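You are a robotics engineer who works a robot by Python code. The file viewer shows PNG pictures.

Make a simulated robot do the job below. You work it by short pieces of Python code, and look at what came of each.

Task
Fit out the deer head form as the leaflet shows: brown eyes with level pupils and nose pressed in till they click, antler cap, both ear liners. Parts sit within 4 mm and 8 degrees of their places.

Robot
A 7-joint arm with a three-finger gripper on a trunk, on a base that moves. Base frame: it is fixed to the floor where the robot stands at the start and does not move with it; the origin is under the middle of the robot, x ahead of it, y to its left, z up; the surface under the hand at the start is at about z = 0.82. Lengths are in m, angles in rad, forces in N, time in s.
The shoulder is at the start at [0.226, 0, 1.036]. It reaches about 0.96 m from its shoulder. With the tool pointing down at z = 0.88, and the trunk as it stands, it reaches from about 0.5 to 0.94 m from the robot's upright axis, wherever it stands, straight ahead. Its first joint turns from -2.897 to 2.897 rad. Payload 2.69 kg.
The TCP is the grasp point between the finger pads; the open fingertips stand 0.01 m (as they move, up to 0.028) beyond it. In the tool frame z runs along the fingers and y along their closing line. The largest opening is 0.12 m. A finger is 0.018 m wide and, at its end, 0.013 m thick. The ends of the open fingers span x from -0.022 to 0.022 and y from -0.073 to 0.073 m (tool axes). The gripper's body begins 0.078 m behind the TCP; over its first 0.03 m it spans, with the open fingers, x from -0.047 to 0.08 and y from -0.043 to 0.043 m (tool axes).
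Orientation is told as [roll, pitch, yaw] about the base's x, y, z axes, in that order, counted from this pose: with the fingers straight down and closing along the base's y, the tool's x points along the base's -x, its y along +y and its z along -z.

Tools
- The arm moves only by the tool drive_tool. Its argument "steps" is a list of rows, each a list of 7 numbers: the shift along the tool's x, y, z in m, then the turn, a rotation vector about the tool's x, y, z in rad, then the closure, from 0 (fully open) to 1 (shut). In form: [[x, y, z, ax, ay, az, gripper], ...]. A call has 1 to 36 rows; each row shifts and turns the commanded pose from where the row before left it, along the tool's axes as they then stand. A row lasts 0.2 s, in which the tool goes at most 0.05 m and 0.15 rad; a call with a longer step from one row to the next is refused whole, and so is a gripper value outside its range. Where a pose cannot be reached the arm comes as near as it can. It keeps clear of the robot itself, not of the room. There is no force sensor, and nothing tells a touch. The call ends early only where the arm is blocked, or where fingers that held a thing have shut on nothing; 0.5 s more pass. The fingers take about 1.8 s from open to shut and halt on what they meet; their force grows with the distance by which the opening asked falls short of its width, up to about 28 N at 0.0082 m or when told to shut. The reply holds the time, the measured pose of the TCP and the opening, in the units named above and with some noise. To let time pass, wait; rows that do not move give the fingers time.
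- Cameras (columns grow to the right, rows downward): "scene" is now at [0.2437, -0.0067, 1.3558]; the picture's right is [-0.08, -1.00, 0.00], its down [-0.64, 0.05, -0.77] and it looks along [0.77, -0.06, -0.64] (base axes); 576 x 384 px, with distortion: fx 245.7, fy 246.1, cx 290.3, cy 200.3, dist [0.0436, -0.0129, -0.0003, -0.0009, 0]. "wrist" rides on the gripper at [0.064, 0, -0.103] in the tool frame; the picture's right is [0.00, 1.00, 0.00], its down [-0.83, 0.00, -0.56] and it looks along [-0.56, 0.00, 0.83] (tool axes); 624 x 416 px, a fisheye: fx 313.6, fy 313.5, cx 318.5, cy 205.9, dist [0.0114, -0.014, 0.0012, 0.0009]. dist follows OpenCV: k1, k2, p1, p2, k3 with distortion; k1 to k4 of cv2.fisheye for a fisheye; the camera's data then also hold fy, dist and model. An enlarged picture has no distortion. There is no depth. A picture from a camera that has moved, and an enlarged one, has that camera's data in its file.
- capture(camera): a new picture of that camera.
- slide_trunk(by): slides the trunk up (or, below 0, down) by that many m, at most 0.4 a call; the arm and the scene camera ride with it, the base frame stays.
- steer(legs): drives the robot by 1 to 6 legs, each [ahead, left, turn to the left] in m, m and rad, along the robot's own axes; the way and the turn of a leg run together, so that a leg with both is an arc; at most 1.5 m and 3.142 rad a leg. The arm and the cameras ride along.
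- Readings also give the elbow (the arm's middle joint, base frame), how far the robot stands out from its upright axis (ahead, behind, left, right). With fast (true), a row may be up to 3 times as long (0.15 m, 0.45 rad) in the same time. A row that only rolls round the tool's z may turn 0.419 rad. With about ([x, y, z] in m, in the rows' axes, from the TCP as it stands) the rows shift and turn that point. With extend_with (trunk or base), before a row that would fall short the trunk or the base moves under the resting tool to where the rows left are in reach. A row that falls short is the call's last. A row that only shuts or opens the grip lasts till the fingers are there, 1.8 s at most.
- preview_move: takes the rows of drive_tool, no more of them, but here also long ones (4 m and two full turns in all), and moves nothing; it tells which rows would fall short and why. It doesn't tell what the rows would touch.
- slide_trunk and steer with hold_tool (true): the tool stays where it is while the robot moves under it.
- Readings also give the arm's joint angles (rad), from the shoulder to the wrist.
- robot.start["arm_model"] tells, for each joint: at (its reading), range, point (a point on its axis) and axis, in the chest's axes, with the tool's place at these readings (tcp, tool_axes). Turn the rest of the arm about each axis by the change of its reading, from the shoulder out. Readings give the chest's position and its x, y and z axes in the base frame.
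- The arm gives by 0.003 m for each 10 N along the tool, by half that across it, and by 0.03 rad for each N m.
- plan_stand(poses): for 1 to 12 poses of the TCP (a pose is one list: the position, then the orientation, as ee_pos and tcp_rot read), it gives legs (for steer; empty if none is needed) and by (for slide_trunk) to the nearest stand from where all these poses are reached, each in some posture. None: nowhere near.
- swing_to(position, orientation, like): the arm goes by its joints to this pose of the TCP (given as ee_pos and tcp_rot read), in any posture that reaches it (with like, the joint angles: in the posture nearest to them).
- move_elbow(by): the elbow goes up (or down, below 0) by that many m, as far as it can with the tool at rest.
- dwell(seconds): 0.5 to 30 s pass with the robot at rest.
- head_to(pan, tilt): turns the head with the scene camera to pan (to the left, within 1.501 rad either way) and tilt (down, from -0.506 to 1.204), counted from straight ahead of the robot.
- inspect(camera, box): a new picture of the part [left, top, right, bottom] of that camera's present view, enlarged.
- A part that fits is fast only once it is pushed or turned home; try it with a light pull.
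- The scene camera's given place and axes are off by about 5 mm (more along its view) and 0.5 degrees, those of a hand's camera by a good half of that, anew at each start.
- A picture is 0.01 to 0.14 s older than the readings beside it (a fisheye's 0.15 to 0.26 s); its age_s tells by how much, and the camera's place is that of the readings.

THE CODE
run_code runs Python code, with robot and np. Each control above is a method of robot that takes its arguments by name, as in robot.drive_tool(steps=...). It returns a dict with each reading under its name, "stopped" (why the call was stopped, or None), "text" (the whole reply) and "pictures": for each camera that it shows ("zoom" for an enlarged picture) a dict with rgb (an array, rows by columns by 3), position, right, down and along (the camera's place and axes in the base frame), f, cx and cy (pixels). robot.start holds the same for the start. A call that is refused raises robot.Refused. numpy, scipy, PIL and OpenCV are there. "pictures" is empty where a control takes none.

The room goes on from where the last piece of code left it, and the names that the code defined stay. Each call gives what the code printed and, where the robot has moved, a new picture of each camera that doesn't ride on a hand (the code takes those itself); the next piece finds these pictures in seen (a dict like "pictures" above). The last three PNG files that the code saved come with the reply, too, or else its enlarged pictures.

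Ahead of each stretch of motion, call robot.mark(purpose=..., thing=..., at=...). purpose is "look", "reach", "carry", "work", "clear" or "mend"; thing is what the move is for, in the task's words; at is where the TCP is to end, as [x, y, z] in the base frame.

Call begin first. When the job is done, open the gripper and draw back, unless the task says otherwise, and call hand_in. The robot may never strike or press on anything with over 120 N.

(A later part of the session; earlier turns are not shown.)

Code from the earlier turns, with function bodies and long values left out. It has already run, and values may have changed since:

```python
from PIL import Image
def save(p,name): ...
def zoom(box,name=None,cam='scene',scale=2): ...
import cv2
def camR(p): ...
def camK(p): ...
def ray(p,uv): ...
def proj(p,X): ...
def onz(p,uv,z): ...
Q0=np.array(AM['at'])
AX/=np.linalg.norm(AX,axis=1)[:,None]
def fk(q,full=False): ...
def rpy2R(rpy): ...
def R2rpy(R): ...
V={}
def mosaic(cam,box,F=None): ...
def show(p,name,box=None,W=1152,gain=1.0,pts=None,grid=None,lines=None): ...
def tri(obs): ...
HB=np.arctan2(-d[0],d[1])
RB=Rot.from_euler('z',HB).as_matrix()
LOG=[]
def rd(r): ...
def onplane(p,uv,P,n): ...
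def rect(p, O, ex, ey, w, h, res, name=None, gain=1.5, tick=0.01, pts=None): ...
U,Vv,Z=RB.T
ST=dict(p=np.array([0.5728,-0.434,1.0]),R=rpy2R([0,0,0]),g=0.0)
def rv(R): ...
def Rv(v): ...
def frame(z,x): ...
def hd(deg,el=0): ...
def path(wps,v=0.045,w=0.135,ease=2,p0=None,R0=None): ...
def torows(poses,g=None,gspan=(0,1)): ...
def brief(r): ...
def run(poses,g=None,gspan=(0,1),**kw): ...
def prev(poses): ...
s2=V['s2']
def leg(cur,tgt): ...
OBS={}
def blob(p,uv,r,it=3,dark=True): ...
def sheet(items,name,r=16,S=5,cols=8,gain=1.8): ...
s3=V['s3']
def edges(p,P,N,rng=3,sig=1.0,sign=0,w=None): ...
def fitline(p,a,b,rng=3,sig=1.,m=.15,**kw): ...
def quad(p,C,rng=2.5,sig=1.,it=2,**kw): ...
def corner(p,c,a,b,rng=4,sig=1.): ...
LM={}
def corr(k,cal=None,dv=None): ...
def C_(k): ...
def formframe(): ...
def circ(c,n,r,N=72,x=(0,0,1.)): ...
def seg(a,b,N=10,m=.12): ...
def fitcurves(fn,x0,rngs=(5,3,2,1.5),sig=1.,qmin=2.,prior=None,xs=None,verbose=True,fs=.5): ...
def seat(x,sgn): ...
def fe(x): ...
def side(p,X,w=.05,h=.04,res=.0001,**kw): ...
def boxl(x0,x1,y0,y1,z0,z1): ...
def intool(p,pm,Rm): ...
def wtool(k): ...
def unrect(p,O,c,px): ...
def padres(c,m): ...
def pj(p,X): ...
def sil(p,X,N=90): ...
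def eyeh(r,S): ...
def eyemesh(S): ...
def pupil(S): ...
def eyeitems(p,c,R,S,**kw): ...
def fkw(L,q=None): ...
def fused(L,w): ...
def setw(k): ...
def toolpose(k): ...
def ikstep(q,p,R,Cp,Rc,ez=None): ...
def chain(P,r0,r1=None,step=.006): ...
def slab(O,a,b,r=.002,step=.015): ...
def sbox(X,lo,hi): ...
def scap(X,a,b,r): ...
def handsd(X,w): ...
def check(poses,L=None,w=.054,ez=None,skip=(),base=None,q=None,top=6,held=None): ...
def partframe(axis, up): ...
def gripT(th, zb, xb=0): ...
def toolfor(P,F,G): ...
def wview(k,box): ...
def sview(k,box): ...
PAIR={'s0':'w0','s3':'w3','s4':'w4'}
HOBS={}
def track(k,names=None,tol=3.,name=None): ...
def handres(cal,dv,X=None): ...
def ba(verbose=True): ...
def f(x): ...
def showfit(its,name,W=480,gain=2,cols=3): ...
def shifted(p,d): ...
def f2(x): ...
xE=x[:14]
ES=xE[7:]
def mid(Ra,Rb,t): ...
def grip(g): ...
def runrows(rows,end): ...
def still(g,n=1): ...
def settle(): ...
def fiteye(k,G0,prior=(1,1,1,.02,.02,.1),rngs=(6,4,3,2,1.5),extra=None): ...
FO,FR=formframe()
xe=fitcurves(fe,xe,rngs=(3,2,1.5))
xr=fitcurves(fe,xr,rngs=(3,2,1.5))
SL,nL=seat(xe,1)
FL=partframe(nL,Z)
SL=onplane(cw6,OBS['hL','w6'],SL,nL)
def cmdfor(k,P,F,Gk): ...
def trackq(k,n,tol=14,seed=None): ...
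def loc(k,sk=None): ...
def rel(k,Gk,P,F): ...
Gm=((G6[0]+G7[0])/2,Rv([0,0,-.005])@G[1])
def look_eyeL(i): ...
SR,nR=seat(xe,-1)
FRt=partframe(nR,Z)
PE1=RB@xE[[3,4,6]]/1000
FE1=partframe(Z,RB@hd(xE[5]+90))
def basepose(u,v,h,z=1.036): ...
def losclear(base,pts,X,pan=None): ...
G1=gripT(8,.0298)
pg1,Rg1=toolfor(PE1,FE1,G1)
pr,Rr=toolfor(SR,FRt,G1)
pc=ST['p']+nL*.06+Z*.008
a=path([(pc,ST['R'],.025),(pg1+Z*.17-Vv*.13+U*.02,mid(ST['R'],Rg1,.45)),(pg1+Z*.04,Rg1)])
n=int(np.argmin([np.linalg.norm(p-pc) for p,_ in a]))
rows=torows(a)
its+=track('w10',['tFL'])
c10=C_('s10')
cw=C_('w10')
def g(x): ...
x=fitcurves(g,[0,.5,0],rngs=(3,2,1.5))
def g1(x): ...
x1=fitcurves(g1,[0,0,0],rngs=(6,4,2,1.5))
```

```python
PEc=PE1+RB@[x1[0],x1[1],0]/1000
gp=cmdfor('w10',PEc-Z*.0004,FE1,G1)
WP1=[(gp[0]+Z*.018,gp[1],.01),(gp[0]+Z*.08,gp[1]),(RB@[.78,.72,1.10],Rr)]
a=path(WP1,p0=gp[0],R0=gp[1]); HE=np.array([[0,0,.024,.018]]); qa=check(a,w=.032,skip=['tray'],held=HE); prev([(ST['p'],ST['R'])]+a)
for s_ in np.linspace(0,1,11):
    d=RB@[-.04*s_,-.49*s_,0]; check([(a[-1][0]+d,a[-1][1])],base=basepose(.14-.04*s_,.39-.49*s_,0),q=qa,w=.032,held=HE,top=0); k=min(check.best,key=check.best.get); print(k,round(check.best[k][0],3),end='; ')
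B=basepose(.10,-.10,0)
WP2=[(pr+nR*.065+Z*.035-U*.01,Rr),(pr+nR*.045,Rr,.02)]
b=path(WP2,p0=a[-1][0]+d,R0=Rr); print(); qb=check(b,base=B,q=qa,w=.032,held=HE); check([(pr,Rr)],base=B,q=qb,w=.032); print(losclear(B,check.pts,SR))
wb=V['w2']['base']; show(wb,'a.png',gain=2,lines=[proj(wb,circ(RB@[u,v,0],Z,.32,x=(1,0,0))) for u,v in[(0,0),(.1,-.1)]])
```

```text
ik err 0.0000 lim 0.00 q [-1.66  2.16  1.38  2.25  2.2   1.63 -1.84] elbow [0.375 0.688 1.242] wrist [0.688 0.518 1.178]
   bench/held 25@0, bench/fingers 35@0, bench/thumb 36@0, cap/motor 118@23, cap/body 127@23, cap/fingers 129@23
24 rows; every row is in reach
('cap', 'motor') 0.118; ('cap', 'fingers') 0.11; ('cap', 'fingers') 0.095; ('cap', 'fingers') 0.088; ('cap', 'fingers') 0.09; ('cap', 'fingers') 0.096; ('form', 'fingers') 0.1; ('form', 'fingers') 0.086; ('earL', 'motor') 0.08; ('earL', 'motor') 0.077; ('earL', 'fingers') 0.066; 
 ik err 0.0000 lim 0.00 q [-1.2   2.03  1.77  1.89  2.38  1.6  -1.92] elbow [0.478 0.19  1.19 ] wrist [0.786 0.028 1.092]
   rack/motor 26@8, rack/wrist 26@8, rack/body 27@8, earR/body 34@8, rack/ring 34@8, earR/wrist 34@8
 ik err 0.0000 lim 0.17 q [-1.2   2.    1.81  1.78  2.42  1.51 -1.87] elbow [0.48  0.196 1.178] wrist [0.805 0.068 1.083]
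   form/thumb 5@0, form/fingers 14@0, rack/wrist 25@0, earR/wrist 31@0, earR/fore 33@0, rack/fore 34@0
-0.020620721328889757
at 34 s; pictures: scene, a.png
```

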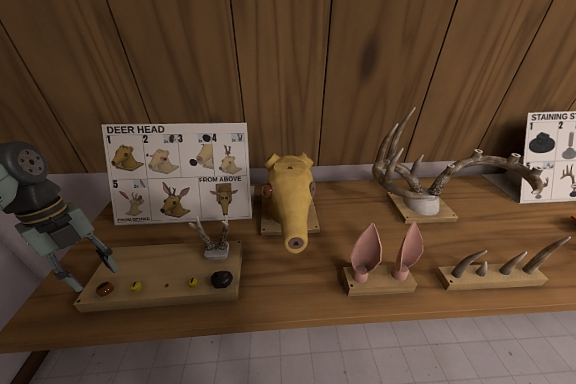

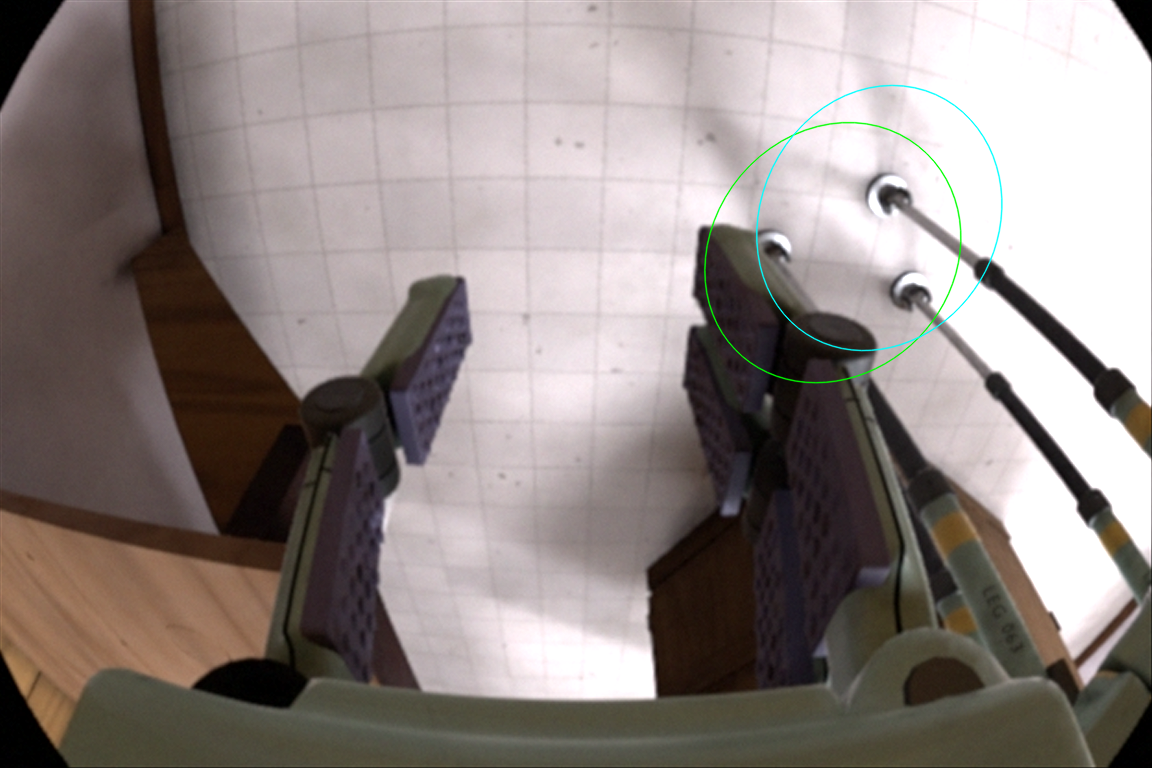

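```python
pp=path([gp+(.015,)])
r=runrows(torows(pp,g=0.65)+still(1.0,2),pp[-1])
assert .028<r['grip_width']<.0325
wview('w11',[235,90,400,260]); G11,i11=fiteye('w11',G1,rngs=(12,8,6,4,3,2,1.5))
robot.mark(purpose='carry',thing='second brown eye',at=pr.tolist())
WP1=[(gp[0]+Z*.018,gp[1],.01),(gp[0]+Z*.08,gp[1]),(RB@[.82,.735,1.095],Rr)]
a=path(WP1); r=run(a)
for s_ in np.linspace(0,1,15):
    d=RB@[-.04*s_,-.49*s_,0]; check([(a[-1][0]+d,a[-1][1])],base=basepose(.14-.04*s_,.39-.49*s_,0),w=.032,held=HE,top=0); k=min(check.best,key=check.best.get); print(k,round(check.best[k][0],3),end='; ')
print(r['robot x, y, heading']); save(robot.capture(camera='wrist')['pictures']['wrist'],'a.png')
```

```text
t 36.1 ee [1.0463 0.2627 0.8834] bench [0.7429 0.7822 0.8834] grip 0.0299 q [-1.553, 1.852, 1.674, 1.468, 1.182, 1.599, -0.78] elbow(b) [0.4078 0.7381 1.1316] chest [0.4348, 0.1877, 1.0347] stopped None
   err tool mm [-0.0376  0.4969 -0.1406] mrad [-4.8886 -1.9497  1.9808]  cam in cmd tool [  65.9091   -0.2992 -103.6782] cam in meas tool [  65.7435   -0.4201 -103.669 ] [-0.4605 -0.4607  1.5163]
n 117 mad px 0.45 sd [0.0596 0.0307 0.0971 0.0044 0.0024 0.0059]
in hand [-0.3714  0.4131 29.2872] deg [-0.3851 -0.2776 -0.6331]
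t 41.1 ee [1.0868 0.1818 1.0956] bench [0.8204 0.7356 1.0956] grip 0.0299 q [-1.517, 1.927, 1.37, 2.124, 2.384, 1.765, -1.667] elbow(b) [0.4212 0.7247 1.1688] chest [0.434, 0.1874, 1.0373] stopped None
   err tool mm [0.7967 0.1723 0.4604] mrad [-1.9906 -2.2714 -0.7101]  cam in cmd tool [  65.6228    0.1363 -102.2329] cam in meas tool [  64.5926    0.2145 -102.8401] [-0.4594 -0.4622  1.5136]
('cap', 'motor') 0.108; ('cap', 'motor') 0.099; ('cap', 'motor') 0.102; ('cap', 'fingers') 0.096; ('cap', 'fingers') 0.086; ('cap', 'fingers') 0.086; ('cap', 'fingers') 0.085; ('cap', 'fingers') 0.084; ('form', 'fingers') 0.09; ('form', 'fingers') 0.078; ('form', 'fingers') 0.067; ('form', 'fingers') 0.061; ('form', 'fingers') 0.068; ('earL', 'motor') 0.065; ('earL', 'fingers') 0.071; [0.3269, 0.2551, -0.568]
at 41 s; pictures: scene, a.png
```

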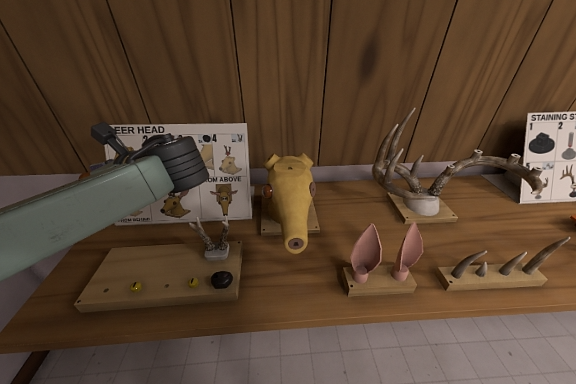

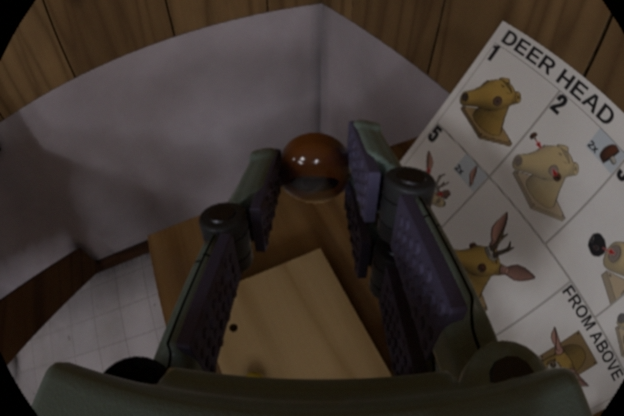

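```python
def basefrom(L):
    Rc=np.array(L['chest axes']).T; h=np.arctan2(Rc[1,0],Rc[0,0]); b=np.array(L['chest position'])-Rc[:,0]*.1267
    return np.r_[(b[:2]+L['robot x, y, heading'][:2])/2,h]
def drive(u,v,h):
    b0=basefrom(LOG[-1]); t=RB@[u,v,0]; L=leg(b0,[t[0],t[1],HB+np.radians(h)]); print('leg',np.array(L))
    r=robot.steer(legs=[L]); b1=basefrom(r); D=Rv([0,0,b1[2]-b0[2]])
    ST.update(p=D@(ST['p']-[b0[0],b0[1],0])+[b1[0],b1[1],0],R=D@ST['R']); brief(r); print('stand',RB.T@[b1[0],b1[1],0],np.degrees(b1[2]-HB))
    if r['stopped']: raise RuntimeError(r['stopped'])
    return r
r=drive(.10,-.10,0)
b=path(WP2); qb=check(b,w=.032,held=HE)
assert min(v[0] for v in check.best.values())>.018
r=run(b); settle()
wview('w12',[150,0,520,260]); sview('s12',[0,110,270,290]); PAIR['s12']='w12'
show(V['w12'],'a.png',gain=1.7,grid=100); show(V['s12'],'b.png',gain=1.6,grid=100); print(V['w12']['rgb'].shape)
```

```text
leg [-0.0388 -0.4908  0.0028]
t 45.5 ee [ 0.7907 -0.2081  1.0954] bench [0.7792 0.2477 1.0954] grip 0.0299 q [-1.517, 1.929, 1.37, 2.122, 2.382, 1.765, -1.665] elbow(b) [0.3788 0.2317 1.1673] chest [0.1386, -0.205, 1.0357] stopped None
   err tool mm [ 0.1588 -2.0676 -0.7575] mrad [ 2.5589 -4.2722 -1.2557]  cam in cmd tool [  64.9445   -1.2652 -103.8689] cam in meas tool [  64.3438    0.6192 -103.389 ] [-0.4626 -0.4614  1.5176]
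stand [ 0.1023 -0.0997  0.    ] 0.08953251189981333
 ik err 0.0000 lim 0.21 q [-1.22  1.84  1.62  1.89  2.53  1.73 -1.77] elbow [0.479 0.215 1.131] wrist [0.786 0.028 1.092]
   rack/motor 26@7, rack/wrist 26@7, rack/body 27@7, earR/body 34@7, rack/ring 34@7, earR/wrist 34@7
t 47.3 ee [ 0.8646 -0.2764  1.0166] bench [0.8782 0.2296 1.0166] grip 0.0299 q [-1.223, 1.836, 1.613, 1.892, 2.532, 1.735, -1.759] elbow(b) [0.4799 0.216  1.1304] chest [0.1383, -0.2053, 1.0357] stopped None
   err tool mm [ 2.1457 -0.1614 -1.0768] mrad [ 1.2927 -4.2709  0.9621]  cam in cmd tool [  64.0511   -0.0439 -104.2453] cam in meas tool [  61.4642   -0.0754 -103.4319] [-0.4616 -0.4619  1.5155]
t 47.8 ee [ 0.8647 -0.2761  1.0165] bench [0.8781 0.2299 1.0165] grip 0.0299 q [-1.223, 1.836, 1.613, 1.89, 2.532, 1.735, -1.759] elbow(b) [0.4799 0.216  1.1304] chest [0.1383, -0.2053, 1.0357] stopped None
   err tool mm [ 2.1331 -0.3582 -0.8101] mrad [ 1.2927 -4.2709  0.9621]  cam in cmd tool [  64.1328   -0.2406 -104.0116] cam in meas tool [  61.5584   -0.0755 -103.4654] [-0.4617 -0.4624  1.5154]
(2183, 3101, 3)
at 48 s; pictures: scene, a.png, b.png
```

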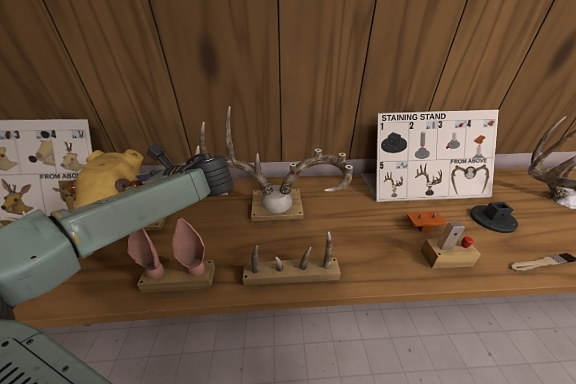

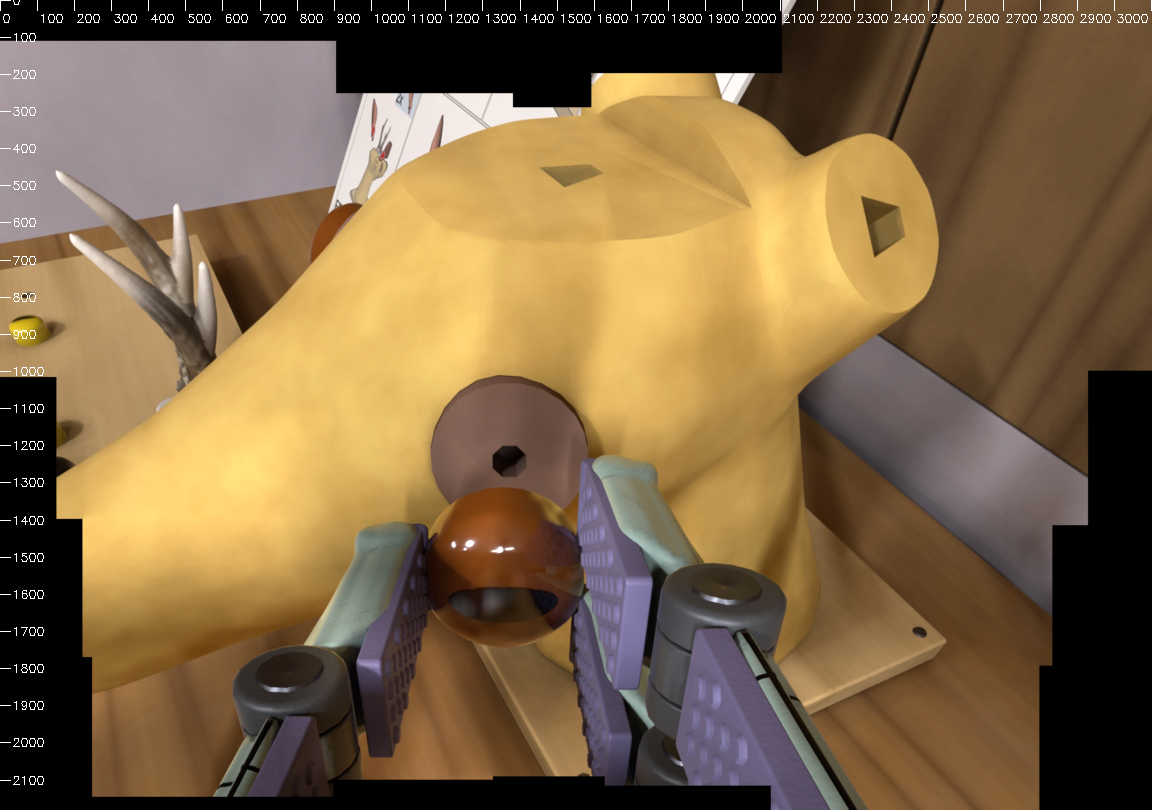

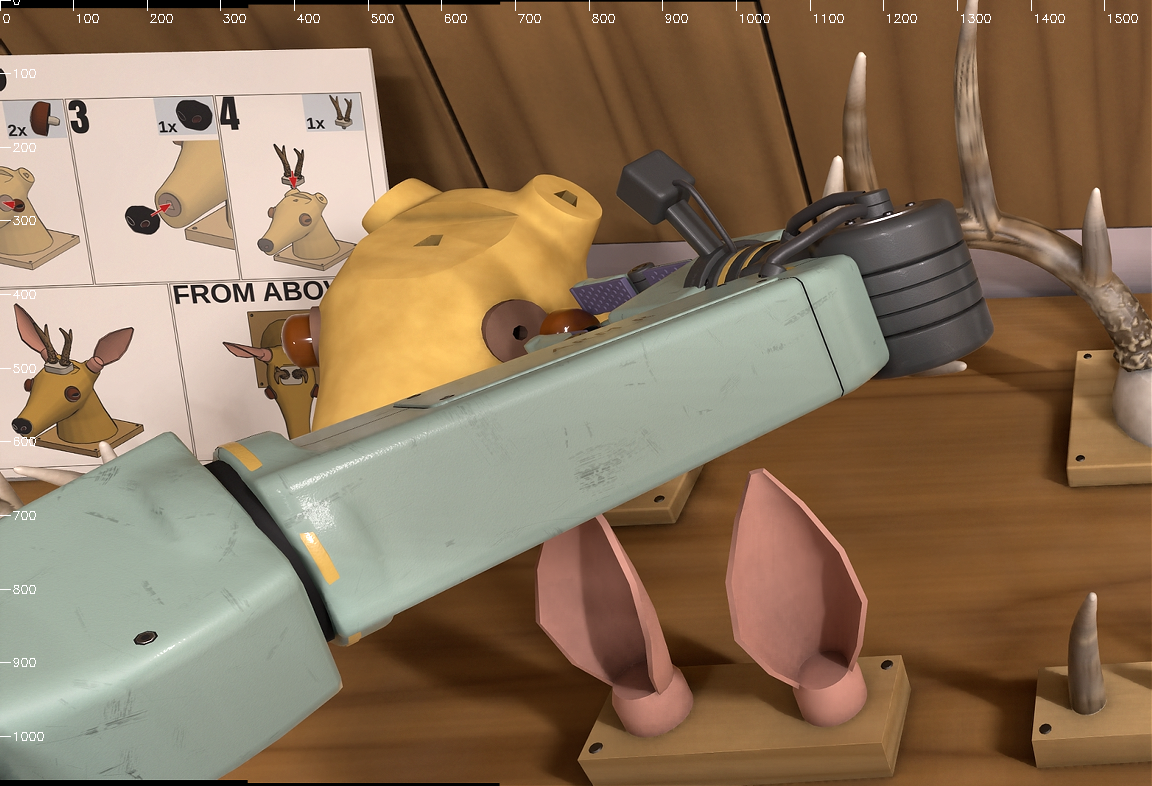

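```python
w12=V['w12']; sc=3101/1152; PAIR.pop('s12')
M_=FR@np.diag([1,-1,1.])@FR.T
for i in range(4): LM['r%d'%i]=FO+M_@(LM['l%d'%i]-FO)
LM['fBR']=onz(C_('s2'),OBS['fBR','s2'],LM['fFR'][2])
c=np.array([509,461])*sc; a_=np.radians(np.arange(8)*45+22.5); O8=quad(w12,c+np.c_[np.cos(a_)*49,np.sin(a_)*45],4,1.5); OBS['hR','w12']=O8.mean(0)
OBS['fBR','w12']=blob(w12,np.array([919,632])*sc,30)
its=trackq('w12','c',30)+trackq('w12','r',30)+[('hR','w12',OBS['hR','w12'],60),('fBR','w12',OBS['fBR','w12'])]
its+=track('s12',['fFR','eL','eR','tine','rFL','rBL','hR'],tol=4)+trackq('s12','c',5)+trackq('s12','r',5)+trackq('s2','r',4); sheet(its,'a.png',gain=1.6)
for k in ['w8','w9','s8','s9','s10']:
    for key in [key for key in OBS if key[1]==k]: OBS.pop(key)
    for key in [key for key in HOBS if key[1]==k]: HOBS.pop(key)
ba(['w12','s12','w6','s2','s3'])
c2,c3,c12,cw12,cw6=C_('s2'),C_('s3'),C_('s12'),C_('w12'),C_('w6'); FO,FR=formframe()
xe=fitcurves(fe,xe,rngs=(3,2,1.5))
def fr(x): return [(p,circ(*seat(x,s),x[5]/1000)) for p,s in [(c2,-1),(c3,-1),(c3,1),(c12,-1),(cw12,-1),(cw6,1)]]
xr=fitcurves(fr,xr,rngs=(3,2,1.5)); SR,nR=seat(xe,-1); FRt=partframe(nR,Z); print(xe,xr,FRt.T@(LM['hR']-SR)*1e3)
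SR=onplane(cw12,OBS['hR','w12'],SR,nR)
G12,i12=fiteye('w12',G1,rngs=(12,8,6,4,3,2,1.5)); rel('w12',G12,SR,FRt)
showfit(i12+[(cw12,circ(SR,nR,xe[5]/1000)),(cw12,circ(SR,nR,.0042))],'b.png',W=500)
def axes(q):
    R=np.eye(3); out=[]
    for i in range(7): out.append(R@AX[i]); R=R@cv2.Rodrigues(AX[i]*(q[i]-Q0[i]))[0]
    return np.array(out)
T_=[]
for k in ['s12','s6','s4']:
    L=V[k]['log']; q=L['joint angles']; Rc=np.array(L['chest axes']).T; Wp=Rc@fk(q,True)[2][5]+L['chest position']; ax=Rc@axes(q)[5]; cc=C_(k); T_+=[(cc,circ(Wp+ax*s,ax,.037,x=(1,.3,.2))) for s in(-.045,.045)]
showfit(T_,'c.png',W=450)
```

```text
cost 48.107910326188794
scene [-0.3498  0.2468  1.6052 -1.2482  7.4978  0.7474] [0.3534 0.3944 0.3621 0.4656 0.4959 0.4449]
wrist [ 1.4963 -0.532   3.0996  0.0013  0.7397  0.3269] [0.1751 0.1462 0.2139 0.8071 0.9444 0.8961] hoff [0.0455 0.9108 0.5557]
hand [ 0.1 -0.1  0.1 -0.  -0.1 -0.1 -0.1  0.1  0.1 -0.1  0.1 -0.1 -0.2 -0.  -0.   0.1]
s12 [ 0.2 -0.1  0.2 -0.1 -0.2  0. ] fFR:0.1 eL:0.2 eR:0.1 tine:0.1 rFL:0.1 rBL:0.2 hR:0.3 c0:0.0 c1:0.1 c2:0.2 c3:0.3 r0:0.1 r1:0.1 r2:0.1 r3:0.2
s2 [-0.   0.2  0.   0.  -0.1 -0.1] tFL:0.5 tBR:0.2 fFR:0.1 fBR:0.2 eL:0.3 eR:0.1 hR:0.2 n0:0.2 n1:0.0 n2:0.1 n3:0.1 c0:0.3 c1:0.1 c2:0.2 c3:0.2 tcBL:0.6 r0:0.2 r1:0.1 r2:0.3 r3:0.4
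s3 [-0.2  0.   0.1 -0.2  0.2 -0.2] tFL:0.1 tBR:0.0 fFL:0.1 fFR:0.1 eL:0.2 tine:0.0 rBL:0.3 rFL:0.2 rFR:0.1 hR:0.3 hL:0.2 py1:0.0 p2:0.1 py2:0.4 n0:0.1 n1:0.0 n2:0.1 n3:0.0 c0:0.3 c1:0.2 c2:0.2 c3:0.2 tcBL:0.5 fBL:0.1
w12 [ 1.2  1.2 -0.1 -0.1  0.2  0.2] hR:0.9 fBR:0.4 c0:0.4 c1:0.2 c2:0.3 c3:0.1 r0:0.2 r1:0.1 r2:0.3 r3:0.4
w6 [ 0.4 -1.   0.9 -0.9  0.2  0.8] l0:0.9 l1:0.1 l2:0.0 l3:0.2 rFR:0.3 hL:0.4 fBL:0.2 c0:0.3 c1:0.2 c2:0.4 c3:0.3
n 210 mad px 0.3 sd [0.087  0.0181 0.0554 0.0855 0.0929 0.0331]
n 419 mad px 0.28 sd [0.0267 0.0176 0.014  0.0438 0.0328 0.012 ]
[-46.1874  57.4189 995.4236 115.5737  11.2343  19.9445] [  57.9516   55.9382 1032.5491   76.2953   45.6881   21.3842] [0.237  0.1066 0.135 ]
n 118 mad px 0.47 sd [0.0568 0.0355 0.0967 0.0047 0.0024 0.0057]
in hand [-0.377   0.3585 29.1312] deg [ 0.2376 -1.0216  0.2314]
w12 part in seat frame mm [ 1.1741  0.9017 44.5904] deg [ 0.3981  1.359  -0.3793] | true-cmd [ 1.5543 -1.2993  0.7053] [ 2.951  -5.0615  1.8163]
at 48 s; pictures: a.png, b.png, c.png
```

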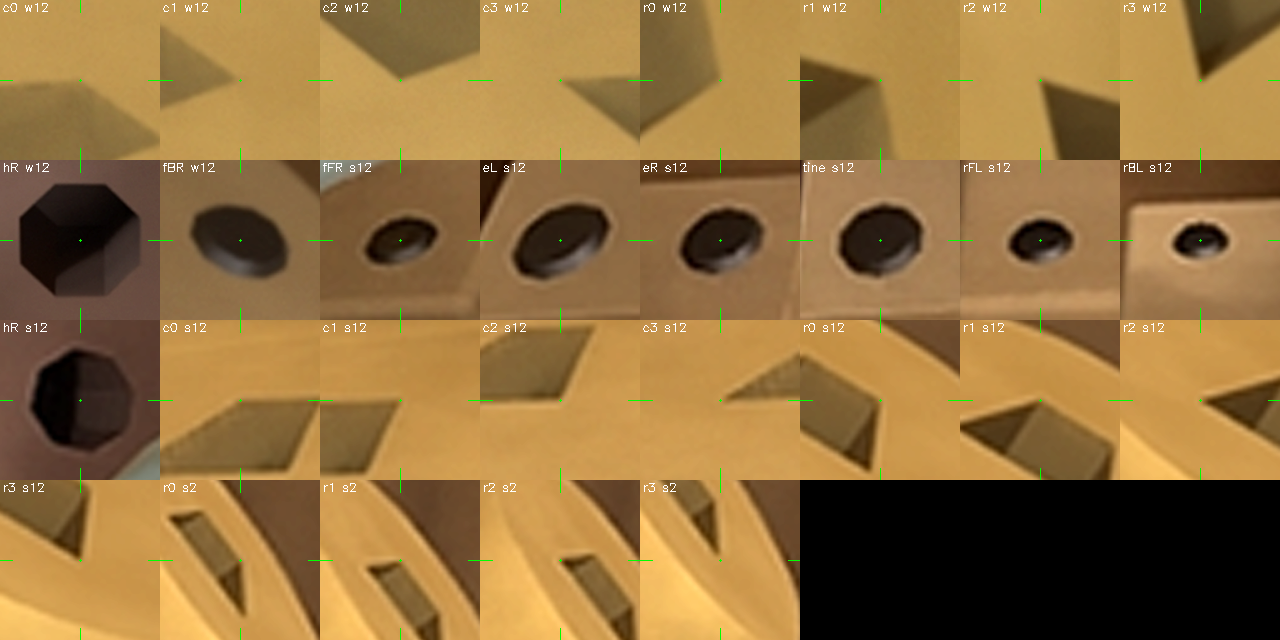

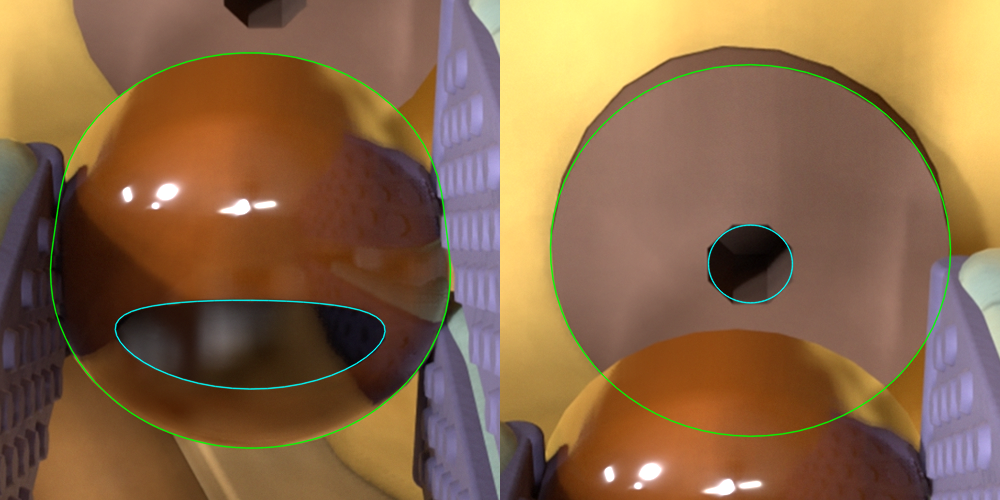

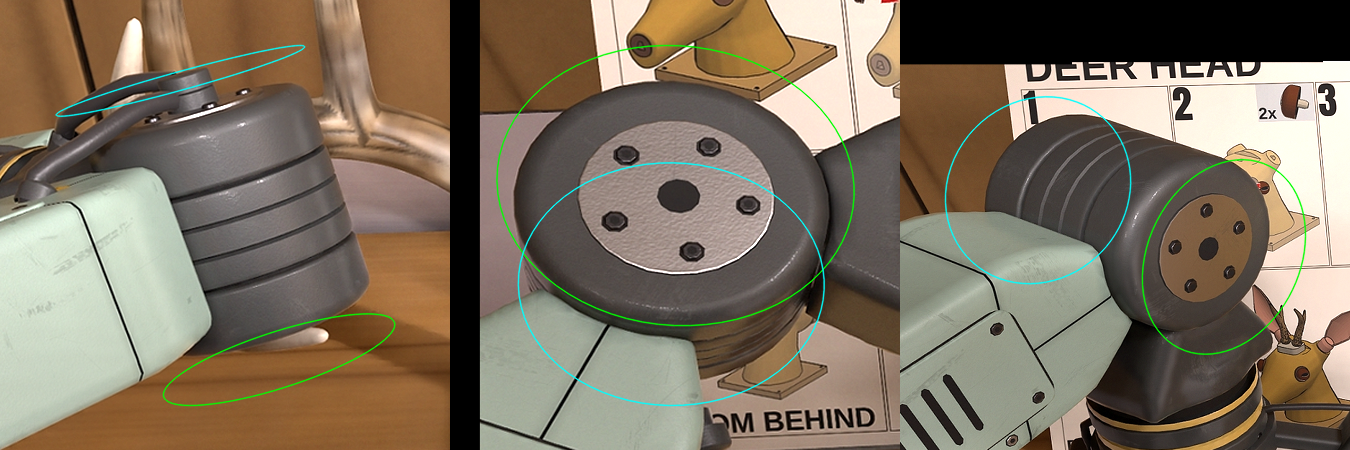

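```python
Gm=((G11[0]+G12[0])/2+np.array([-.0004,0,.0008]),Rv([0,0,-.003])@G1[1])
r=run(path([cmdfor('w12',SR+nR*.028,FRt,Gm)+(.012,),cmdfor('w12',SR+nR*.014,FRt,Gm)+(.01,)],ease=1)); settle()
def look_eyeR(i):
    w='w%d'%i; wview(w,[225,0,540,260]); c=C_(w)
    its=trackq(w,'c',30)+trackq(w,'r',30); loc(w); its+=track(w,['fBR']); loc(w)
    Gk,ik=fiteye(w,G1,rngs=(12,8,6,4,3,2,1.5)); rel(w,Gk,SR,FRt); rel(w,Gm,SR,FRt); showfit([(V[w],pj(C_(w),circ(SR,nR,.01993)))]+[(V[w],pj(i[0],i[1])) for i in ik],'a.png',W=700); return Gk
G13=look_eyeR(13)
```

```text
t 49.1 ee [ 0.8871 -0.2608  1.0079] bench [0.8888 0.2548 1.0079] grip 0.0299 q [-1.23, 1.819, 1.637, 1.826, 2.564, 1.663, -1.735] elbow(b) [0.4785 0.2182 1.1218] chest [0.1383, -0.2053, 1.0357] stopped None
   err tool mm [-0.3655 -1.7326 -1.9532] mrad [ 3.8941 -6.1531 -0.8103]  cam in cmd tool [  65.253    -0.4644 -104.0194] cam in meas tool [  64.9883    0.923  -102.4723] [-0.4641 -0.4582  1.5155]
t 49.6 ee [ 0.8869 -0.2607  1.0077] bench [0.8886 0.2548 1.0077] grip 0.0299 q [-1.23, 1.819, 1.637, 1.826, 2.564, 1.663, -1.735] elbow(b) [0.4785 0.2182 1.1218] chest [0.1383, -0.2053, 1.0357] stopped None
   err tool mm [-0.5917 -1.9251 -1.9959] mrad [ 2.9492 -6.1527 -0.4827]  cam in cmd tool [  65.1487   -0.6026 -104.0151] cam in meas tool [  65.1108    1.0526 -102.4252] [-0.4635 -0.4589  1.515 ]
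w13 [ 2.   1.3  0.8  0.8 -0.   1. ] c0:0.2 c1:0.1 c2:0.4 c3:0.2 r0:0.2 r1:0.4 r2:0.2 r3:0.1
w13 [2.  1.3 0.8 0.8 0.  1. ] c0:0.1 c1:0.1 c2:0.4 c3:0.2 r0:0.2 r1:0.4 r2:0.2 r3:0.1 fBR:0.0
n 120 mad px 0.52 sd [0.0616 0.0374 0.1128 0.0056 0.0031 0.0072]
in hand [-0.331   0.4012 29.2572] deg [-0.0036 -0.3268 -0.2039]
w13 part in seat frame mm [ 0.1035  0.5457 15.0178] deg [0.0355 0.3595 0.1366] | true-cmd [ 1.0826 -1.8558  0.4355] [ 3.2945 -5.6297 -0.0711]
w13 part in seat frame mm [-0.4404  0.5619 14.3351] deg [0.0343 0.0327 0.1044] | true-cmd [ 1.0826 -1.8558  0.4355] [ 3.2945 -5.6297 -0.0711]
at 50 s; pictures: scene, a.png
```

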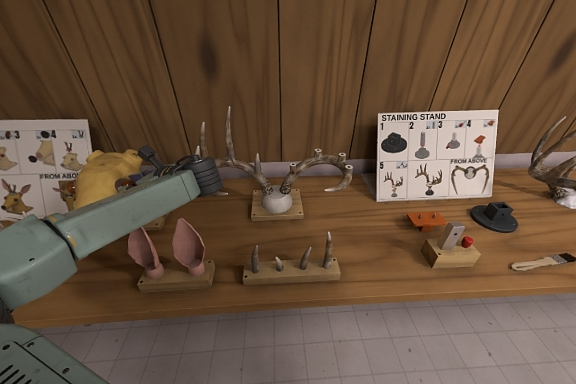

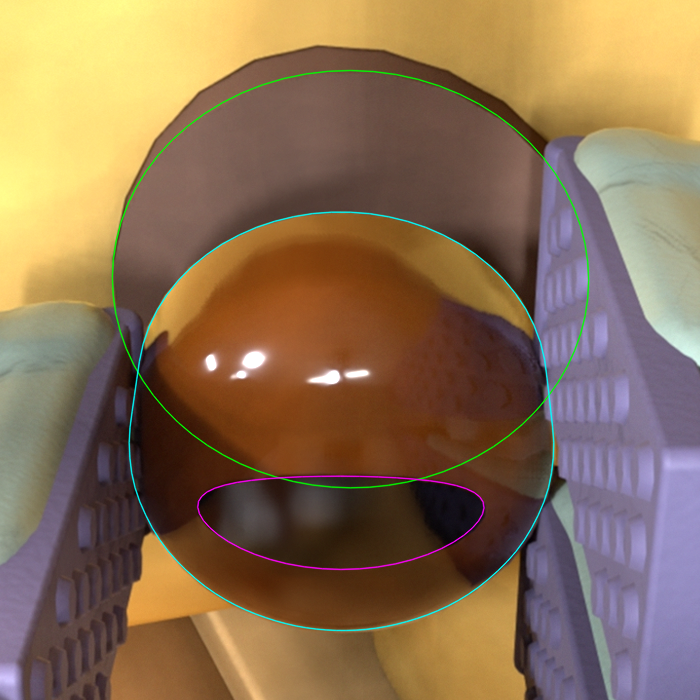

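```python
robot.mark(purpose='work',thing='second brown eye',at=toolfor(SR,FRt,Gm)[0].tolist())
r=run(path([cmdfor('w13',SR+nR*.010,FRt,Gm)+(.004,),cmdfor('w13',SR-nR*.0068,FRt,Gm)+(.0035,)],ease=0)); e1=np.array(r['ee_pos'])
lag=(e1-ST['p'])@nR; print('lag',lag)
if lag<.012:
    r=run(path([cmdfor('w13',SR+nR*.0028,FRt,Gm)+(.004,)],ease=0)); print('moved under pull',(np.array(r['ee_pos'])-e1)@nR)
settle(); G14=look_eyeR(14)
```

```text
t 51.1 ee [ 0.899  -0.2542  1.0058] bench [0.8953 0.2668 1.0058] grip 0.0299 q [-1.229, 1.81, 1.646, 1.784, 2.571, 1.627, -1.717] elbow(b) [0.4762 0.2192 1.1177] chest [0.1376, -0.2065, 1.0365] stopped None
   err tool mm [-1.1973 -1.3012 -9.3171] mrad [  5.4548 -10.7202  -1.3547]  cam in cmd tool [  64.0631   -1.3157 -111.0167] cam in meas tool [  64.1667   -0.4835 -102.392 ] [-0.461  -0.4589  1.5185]
lag 0.009388642315418813
t 52.0 ee [ 0.8989 -0.2542  1.0058] bench [0.8953 0.2667 1.0058] grip 0.0299 q [-1.23, 1.812, 1.642, 1.792, 2.573, 1.632, -1.719] elbow(b) [0.4748 0.2195 1.1195] chest [0.1387, -0.2057, 1.036] stopped None
   err tool mm [ 0.0579 -1.3908  0.1173] mrad [  4.3991 -10.7206  -1.6946]  cam in cmd tool [  64.6314   -1.7592 -101.7339] cam in meas tool [  63.4788   -0.7095 -102.5353] [-0.4617 -0.4563  1.5168]
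moved under pull 8.221944917038014e-05
t 52.5 ee [ 0.8989 -0.2542  1.0058] bench [0.8953 0.2667 1.0058] grip 0.0299 q [-1.23, 1.812, 1.642, 1.791, 2.573, 1.63, -1.719] elbow(b) [0.4757 0.2178 1.1199] chest [0.1385, -0.2057, 1.036] stopped None
   err tool mm [ 0.0579 -1.3908  0.1173] mrad [  3.3434 -10.7203  -2.0345]  cam in cmd tool [  64.6314   -1.7592 -101.7339] cam in meas tool [  63.4789   -0.5798 -102.5361] [-0.4606 -0.4569  1.5166]
w14 [2.2 1.8 0.4 0.2 0.3 1.4] c0:0.2 c1:0.1 c2:0.3 c3:0.3 r0:0.3 r1:0.4 r2:0.4 r3:0.2
w14 [ 2.2  1.9  0.4 -0.2  0.6  0.7] c0:0.2 c1:0.1 c2:0.3 c3:0.3 r0:0.3 r1:0.5 r2:0.4 r3:0.2 fBR:0.2
n 113 mad px 0.42 sd [0.0481 0.0304 0.0836 0.004  0.0022 0.0049]
in hand [-0.2751  0.3975 28.9576] deg [ 0.1002 -0.9142  0.0269]
w14 part in seat frame mm [ 0.5784 -0.0036  1.3021] deg [ 0.0602  1.0792 -0.1319] | true-cmd [ 1.43   -1.8887  2.8929] [ 2.8928 -8.5085 -1.418 ]
w14 part in seat frame mm [-0.065   0.0085  0.332 ] deg [-0.0118  0.1651  0.0792] | true-cmd [ 1.43   -1.8887  2.8929] [ 2.8928 -8.5085 -1.418 ]
at 52 s; pictures: scene, a.png
```

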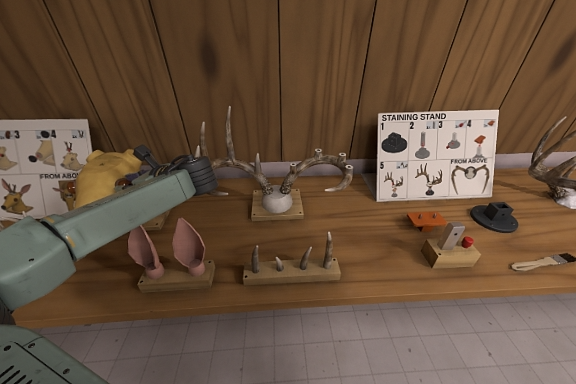

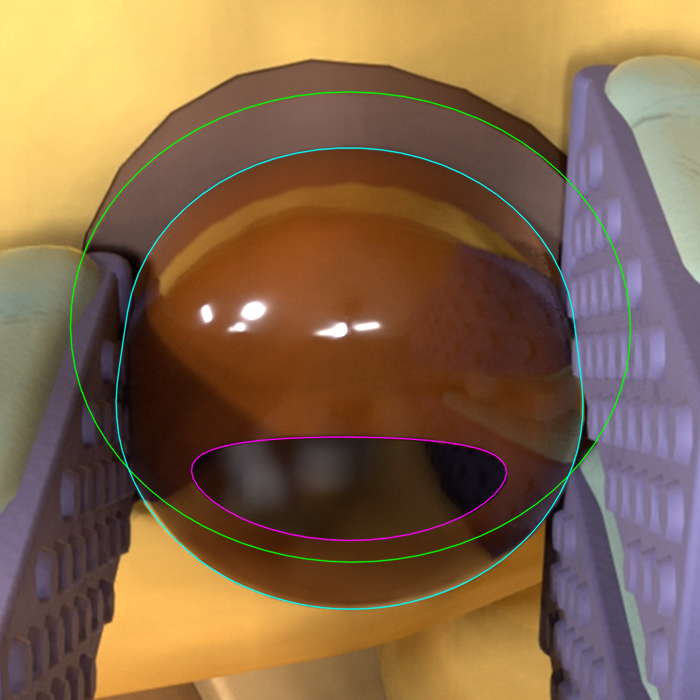

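```python
c0,c1,c2,c3,cw3=C_('s0'),C_('s1'),C_('s2'),C_('s3'),C_('w3')
ZT=LM['tBR'][2]-.0004; print(ZT)
N0=RB@[.743,.529,ZT+.01]
Image.fromarray(np.vstack([np.hstack([side(p,N0,.08,.06,.00016,gain=3.2) for p in (c2,c3,c1)]),np.hstack([rect(p,RB@[.743,.529,ZT],-Vv,-U,.08,.08,.00016,gain=3.2,tick=.005) for p in (c2,c3,cw3)])])).save('a.png')
C0=RB@[.835,.551,ZT+.01]
Image.fromarray(np.vstack([np.hstack([side(p,C0,.1,.08,.0002,gain=1.8) for p in (c2,c3,c1)]),np.hstack([rect(p,RB@[.835,.551,ZT+.017],-Vv,-U,.1,.1,.0002,gain=1.8,tick=.005) for p in (c2,c3,c1)])])).save('b.png')
w11b=robot.capture(camera='scene')['pictures']['scene']
Image.fromarray(np.hstack([show(s3,None,box=[740,490,890,700],W=600,gain=2.6),show(s3,None,box=[570,880,720,1090],W=600,gain=2.6)])).save('c.png')
```

```text
0.8529627188175813
elev 36.61634484840399
elev 52.24863851859052
elev 34.50244682947466
elev 33.291411164897546
elev 46.06034203778288
elev 31.31319966944303
at 52 s; pictures: a.png, b.png, c.png
```

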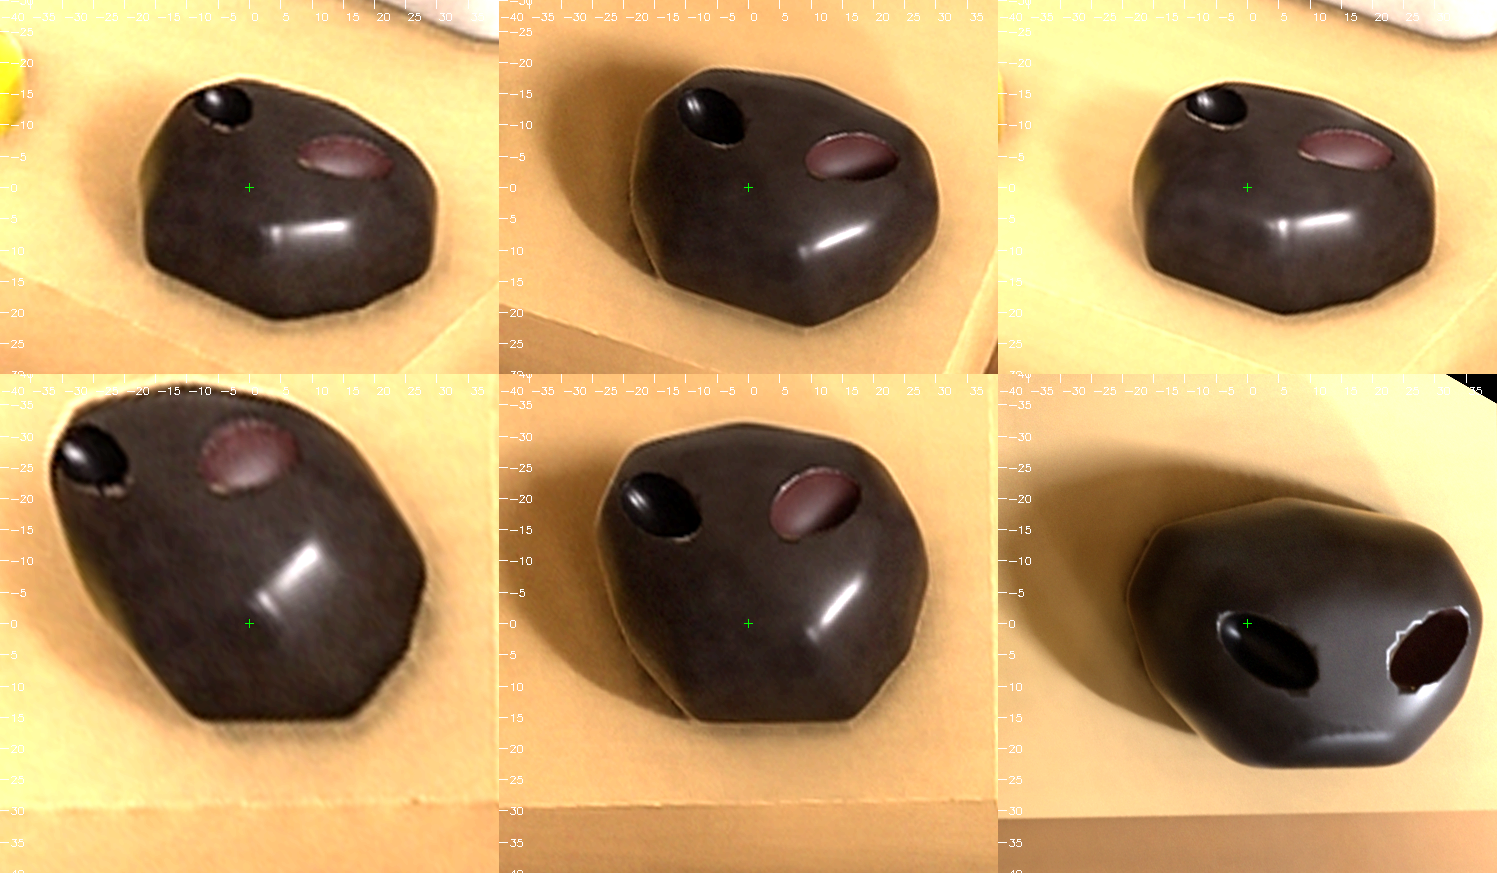

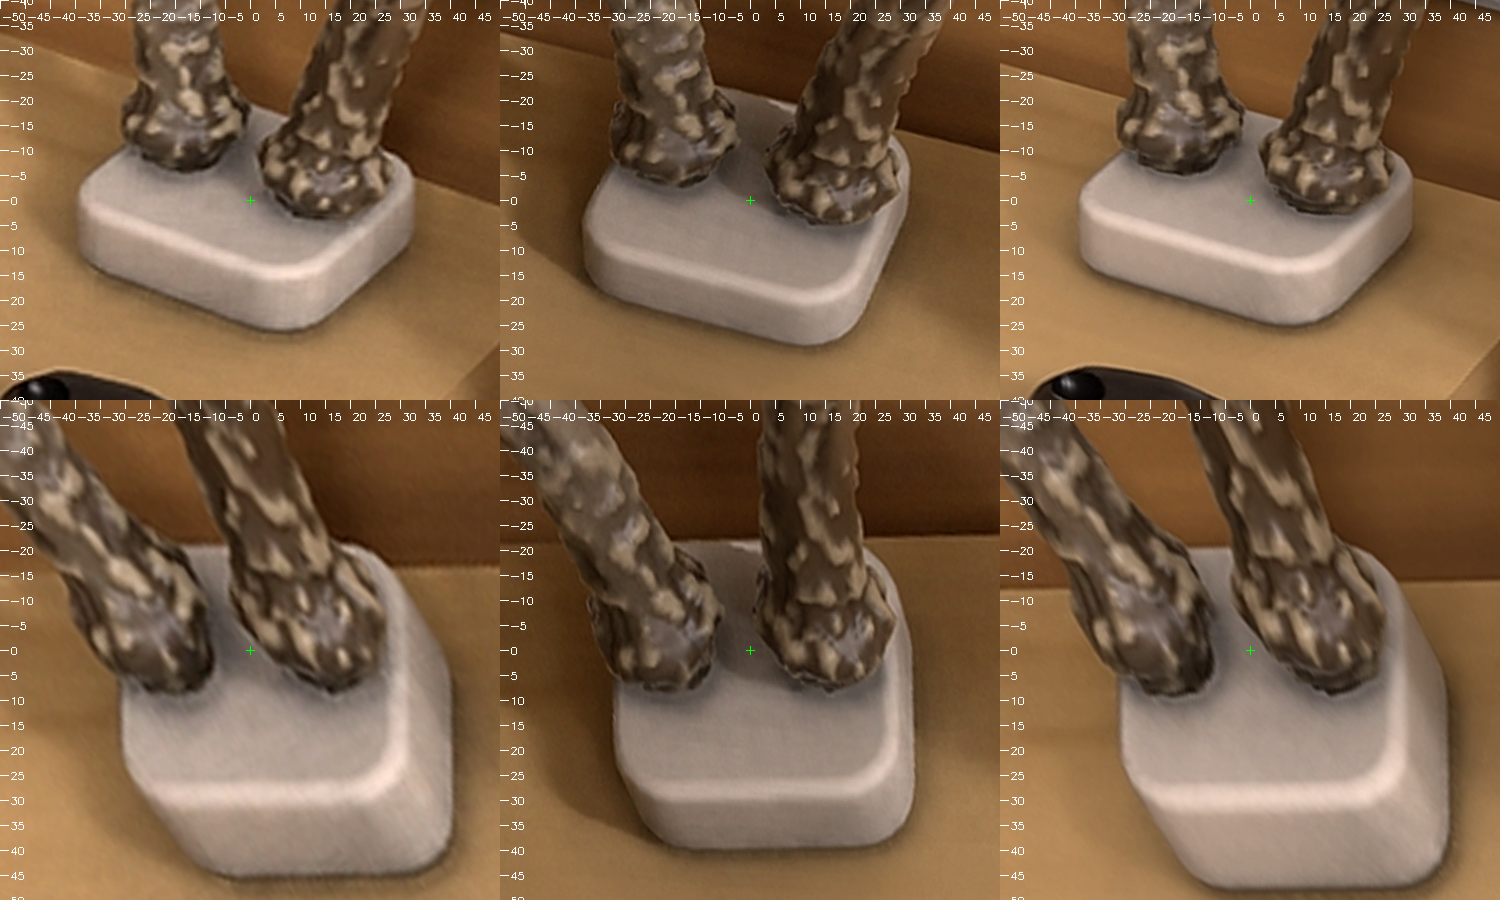

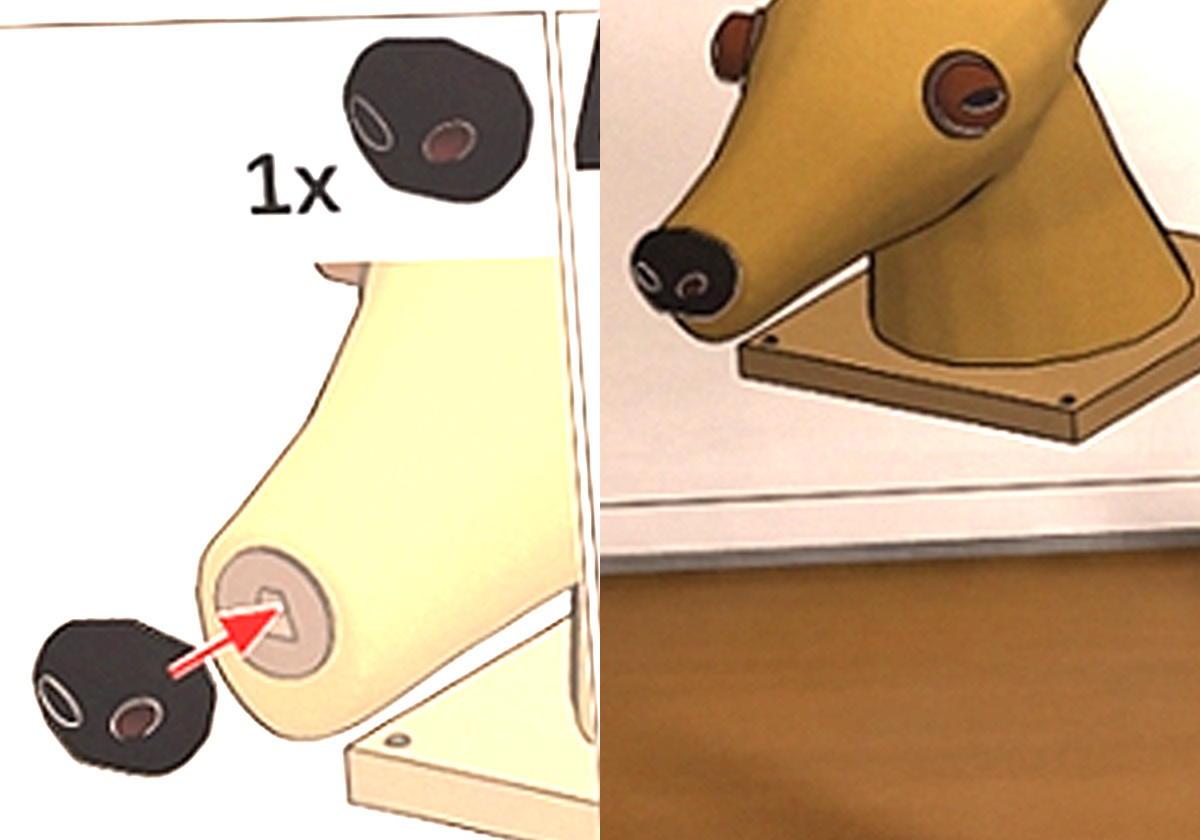

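```python
s12=V['s12']
show(s2,'a.png',box=[1180,680,1620,1110],W=1320,gain=1.6,grid=20); show(s3,'b.png',box=[1690,990,2150,1400],W=1380,gain=1.6,grid=20); show(s12,'c.png',box=[715,620,1195,1020],W=1440,gain=1.9,grid=20)
```

```text
at 52 s; pictures: a.png, b.png, c.png
```

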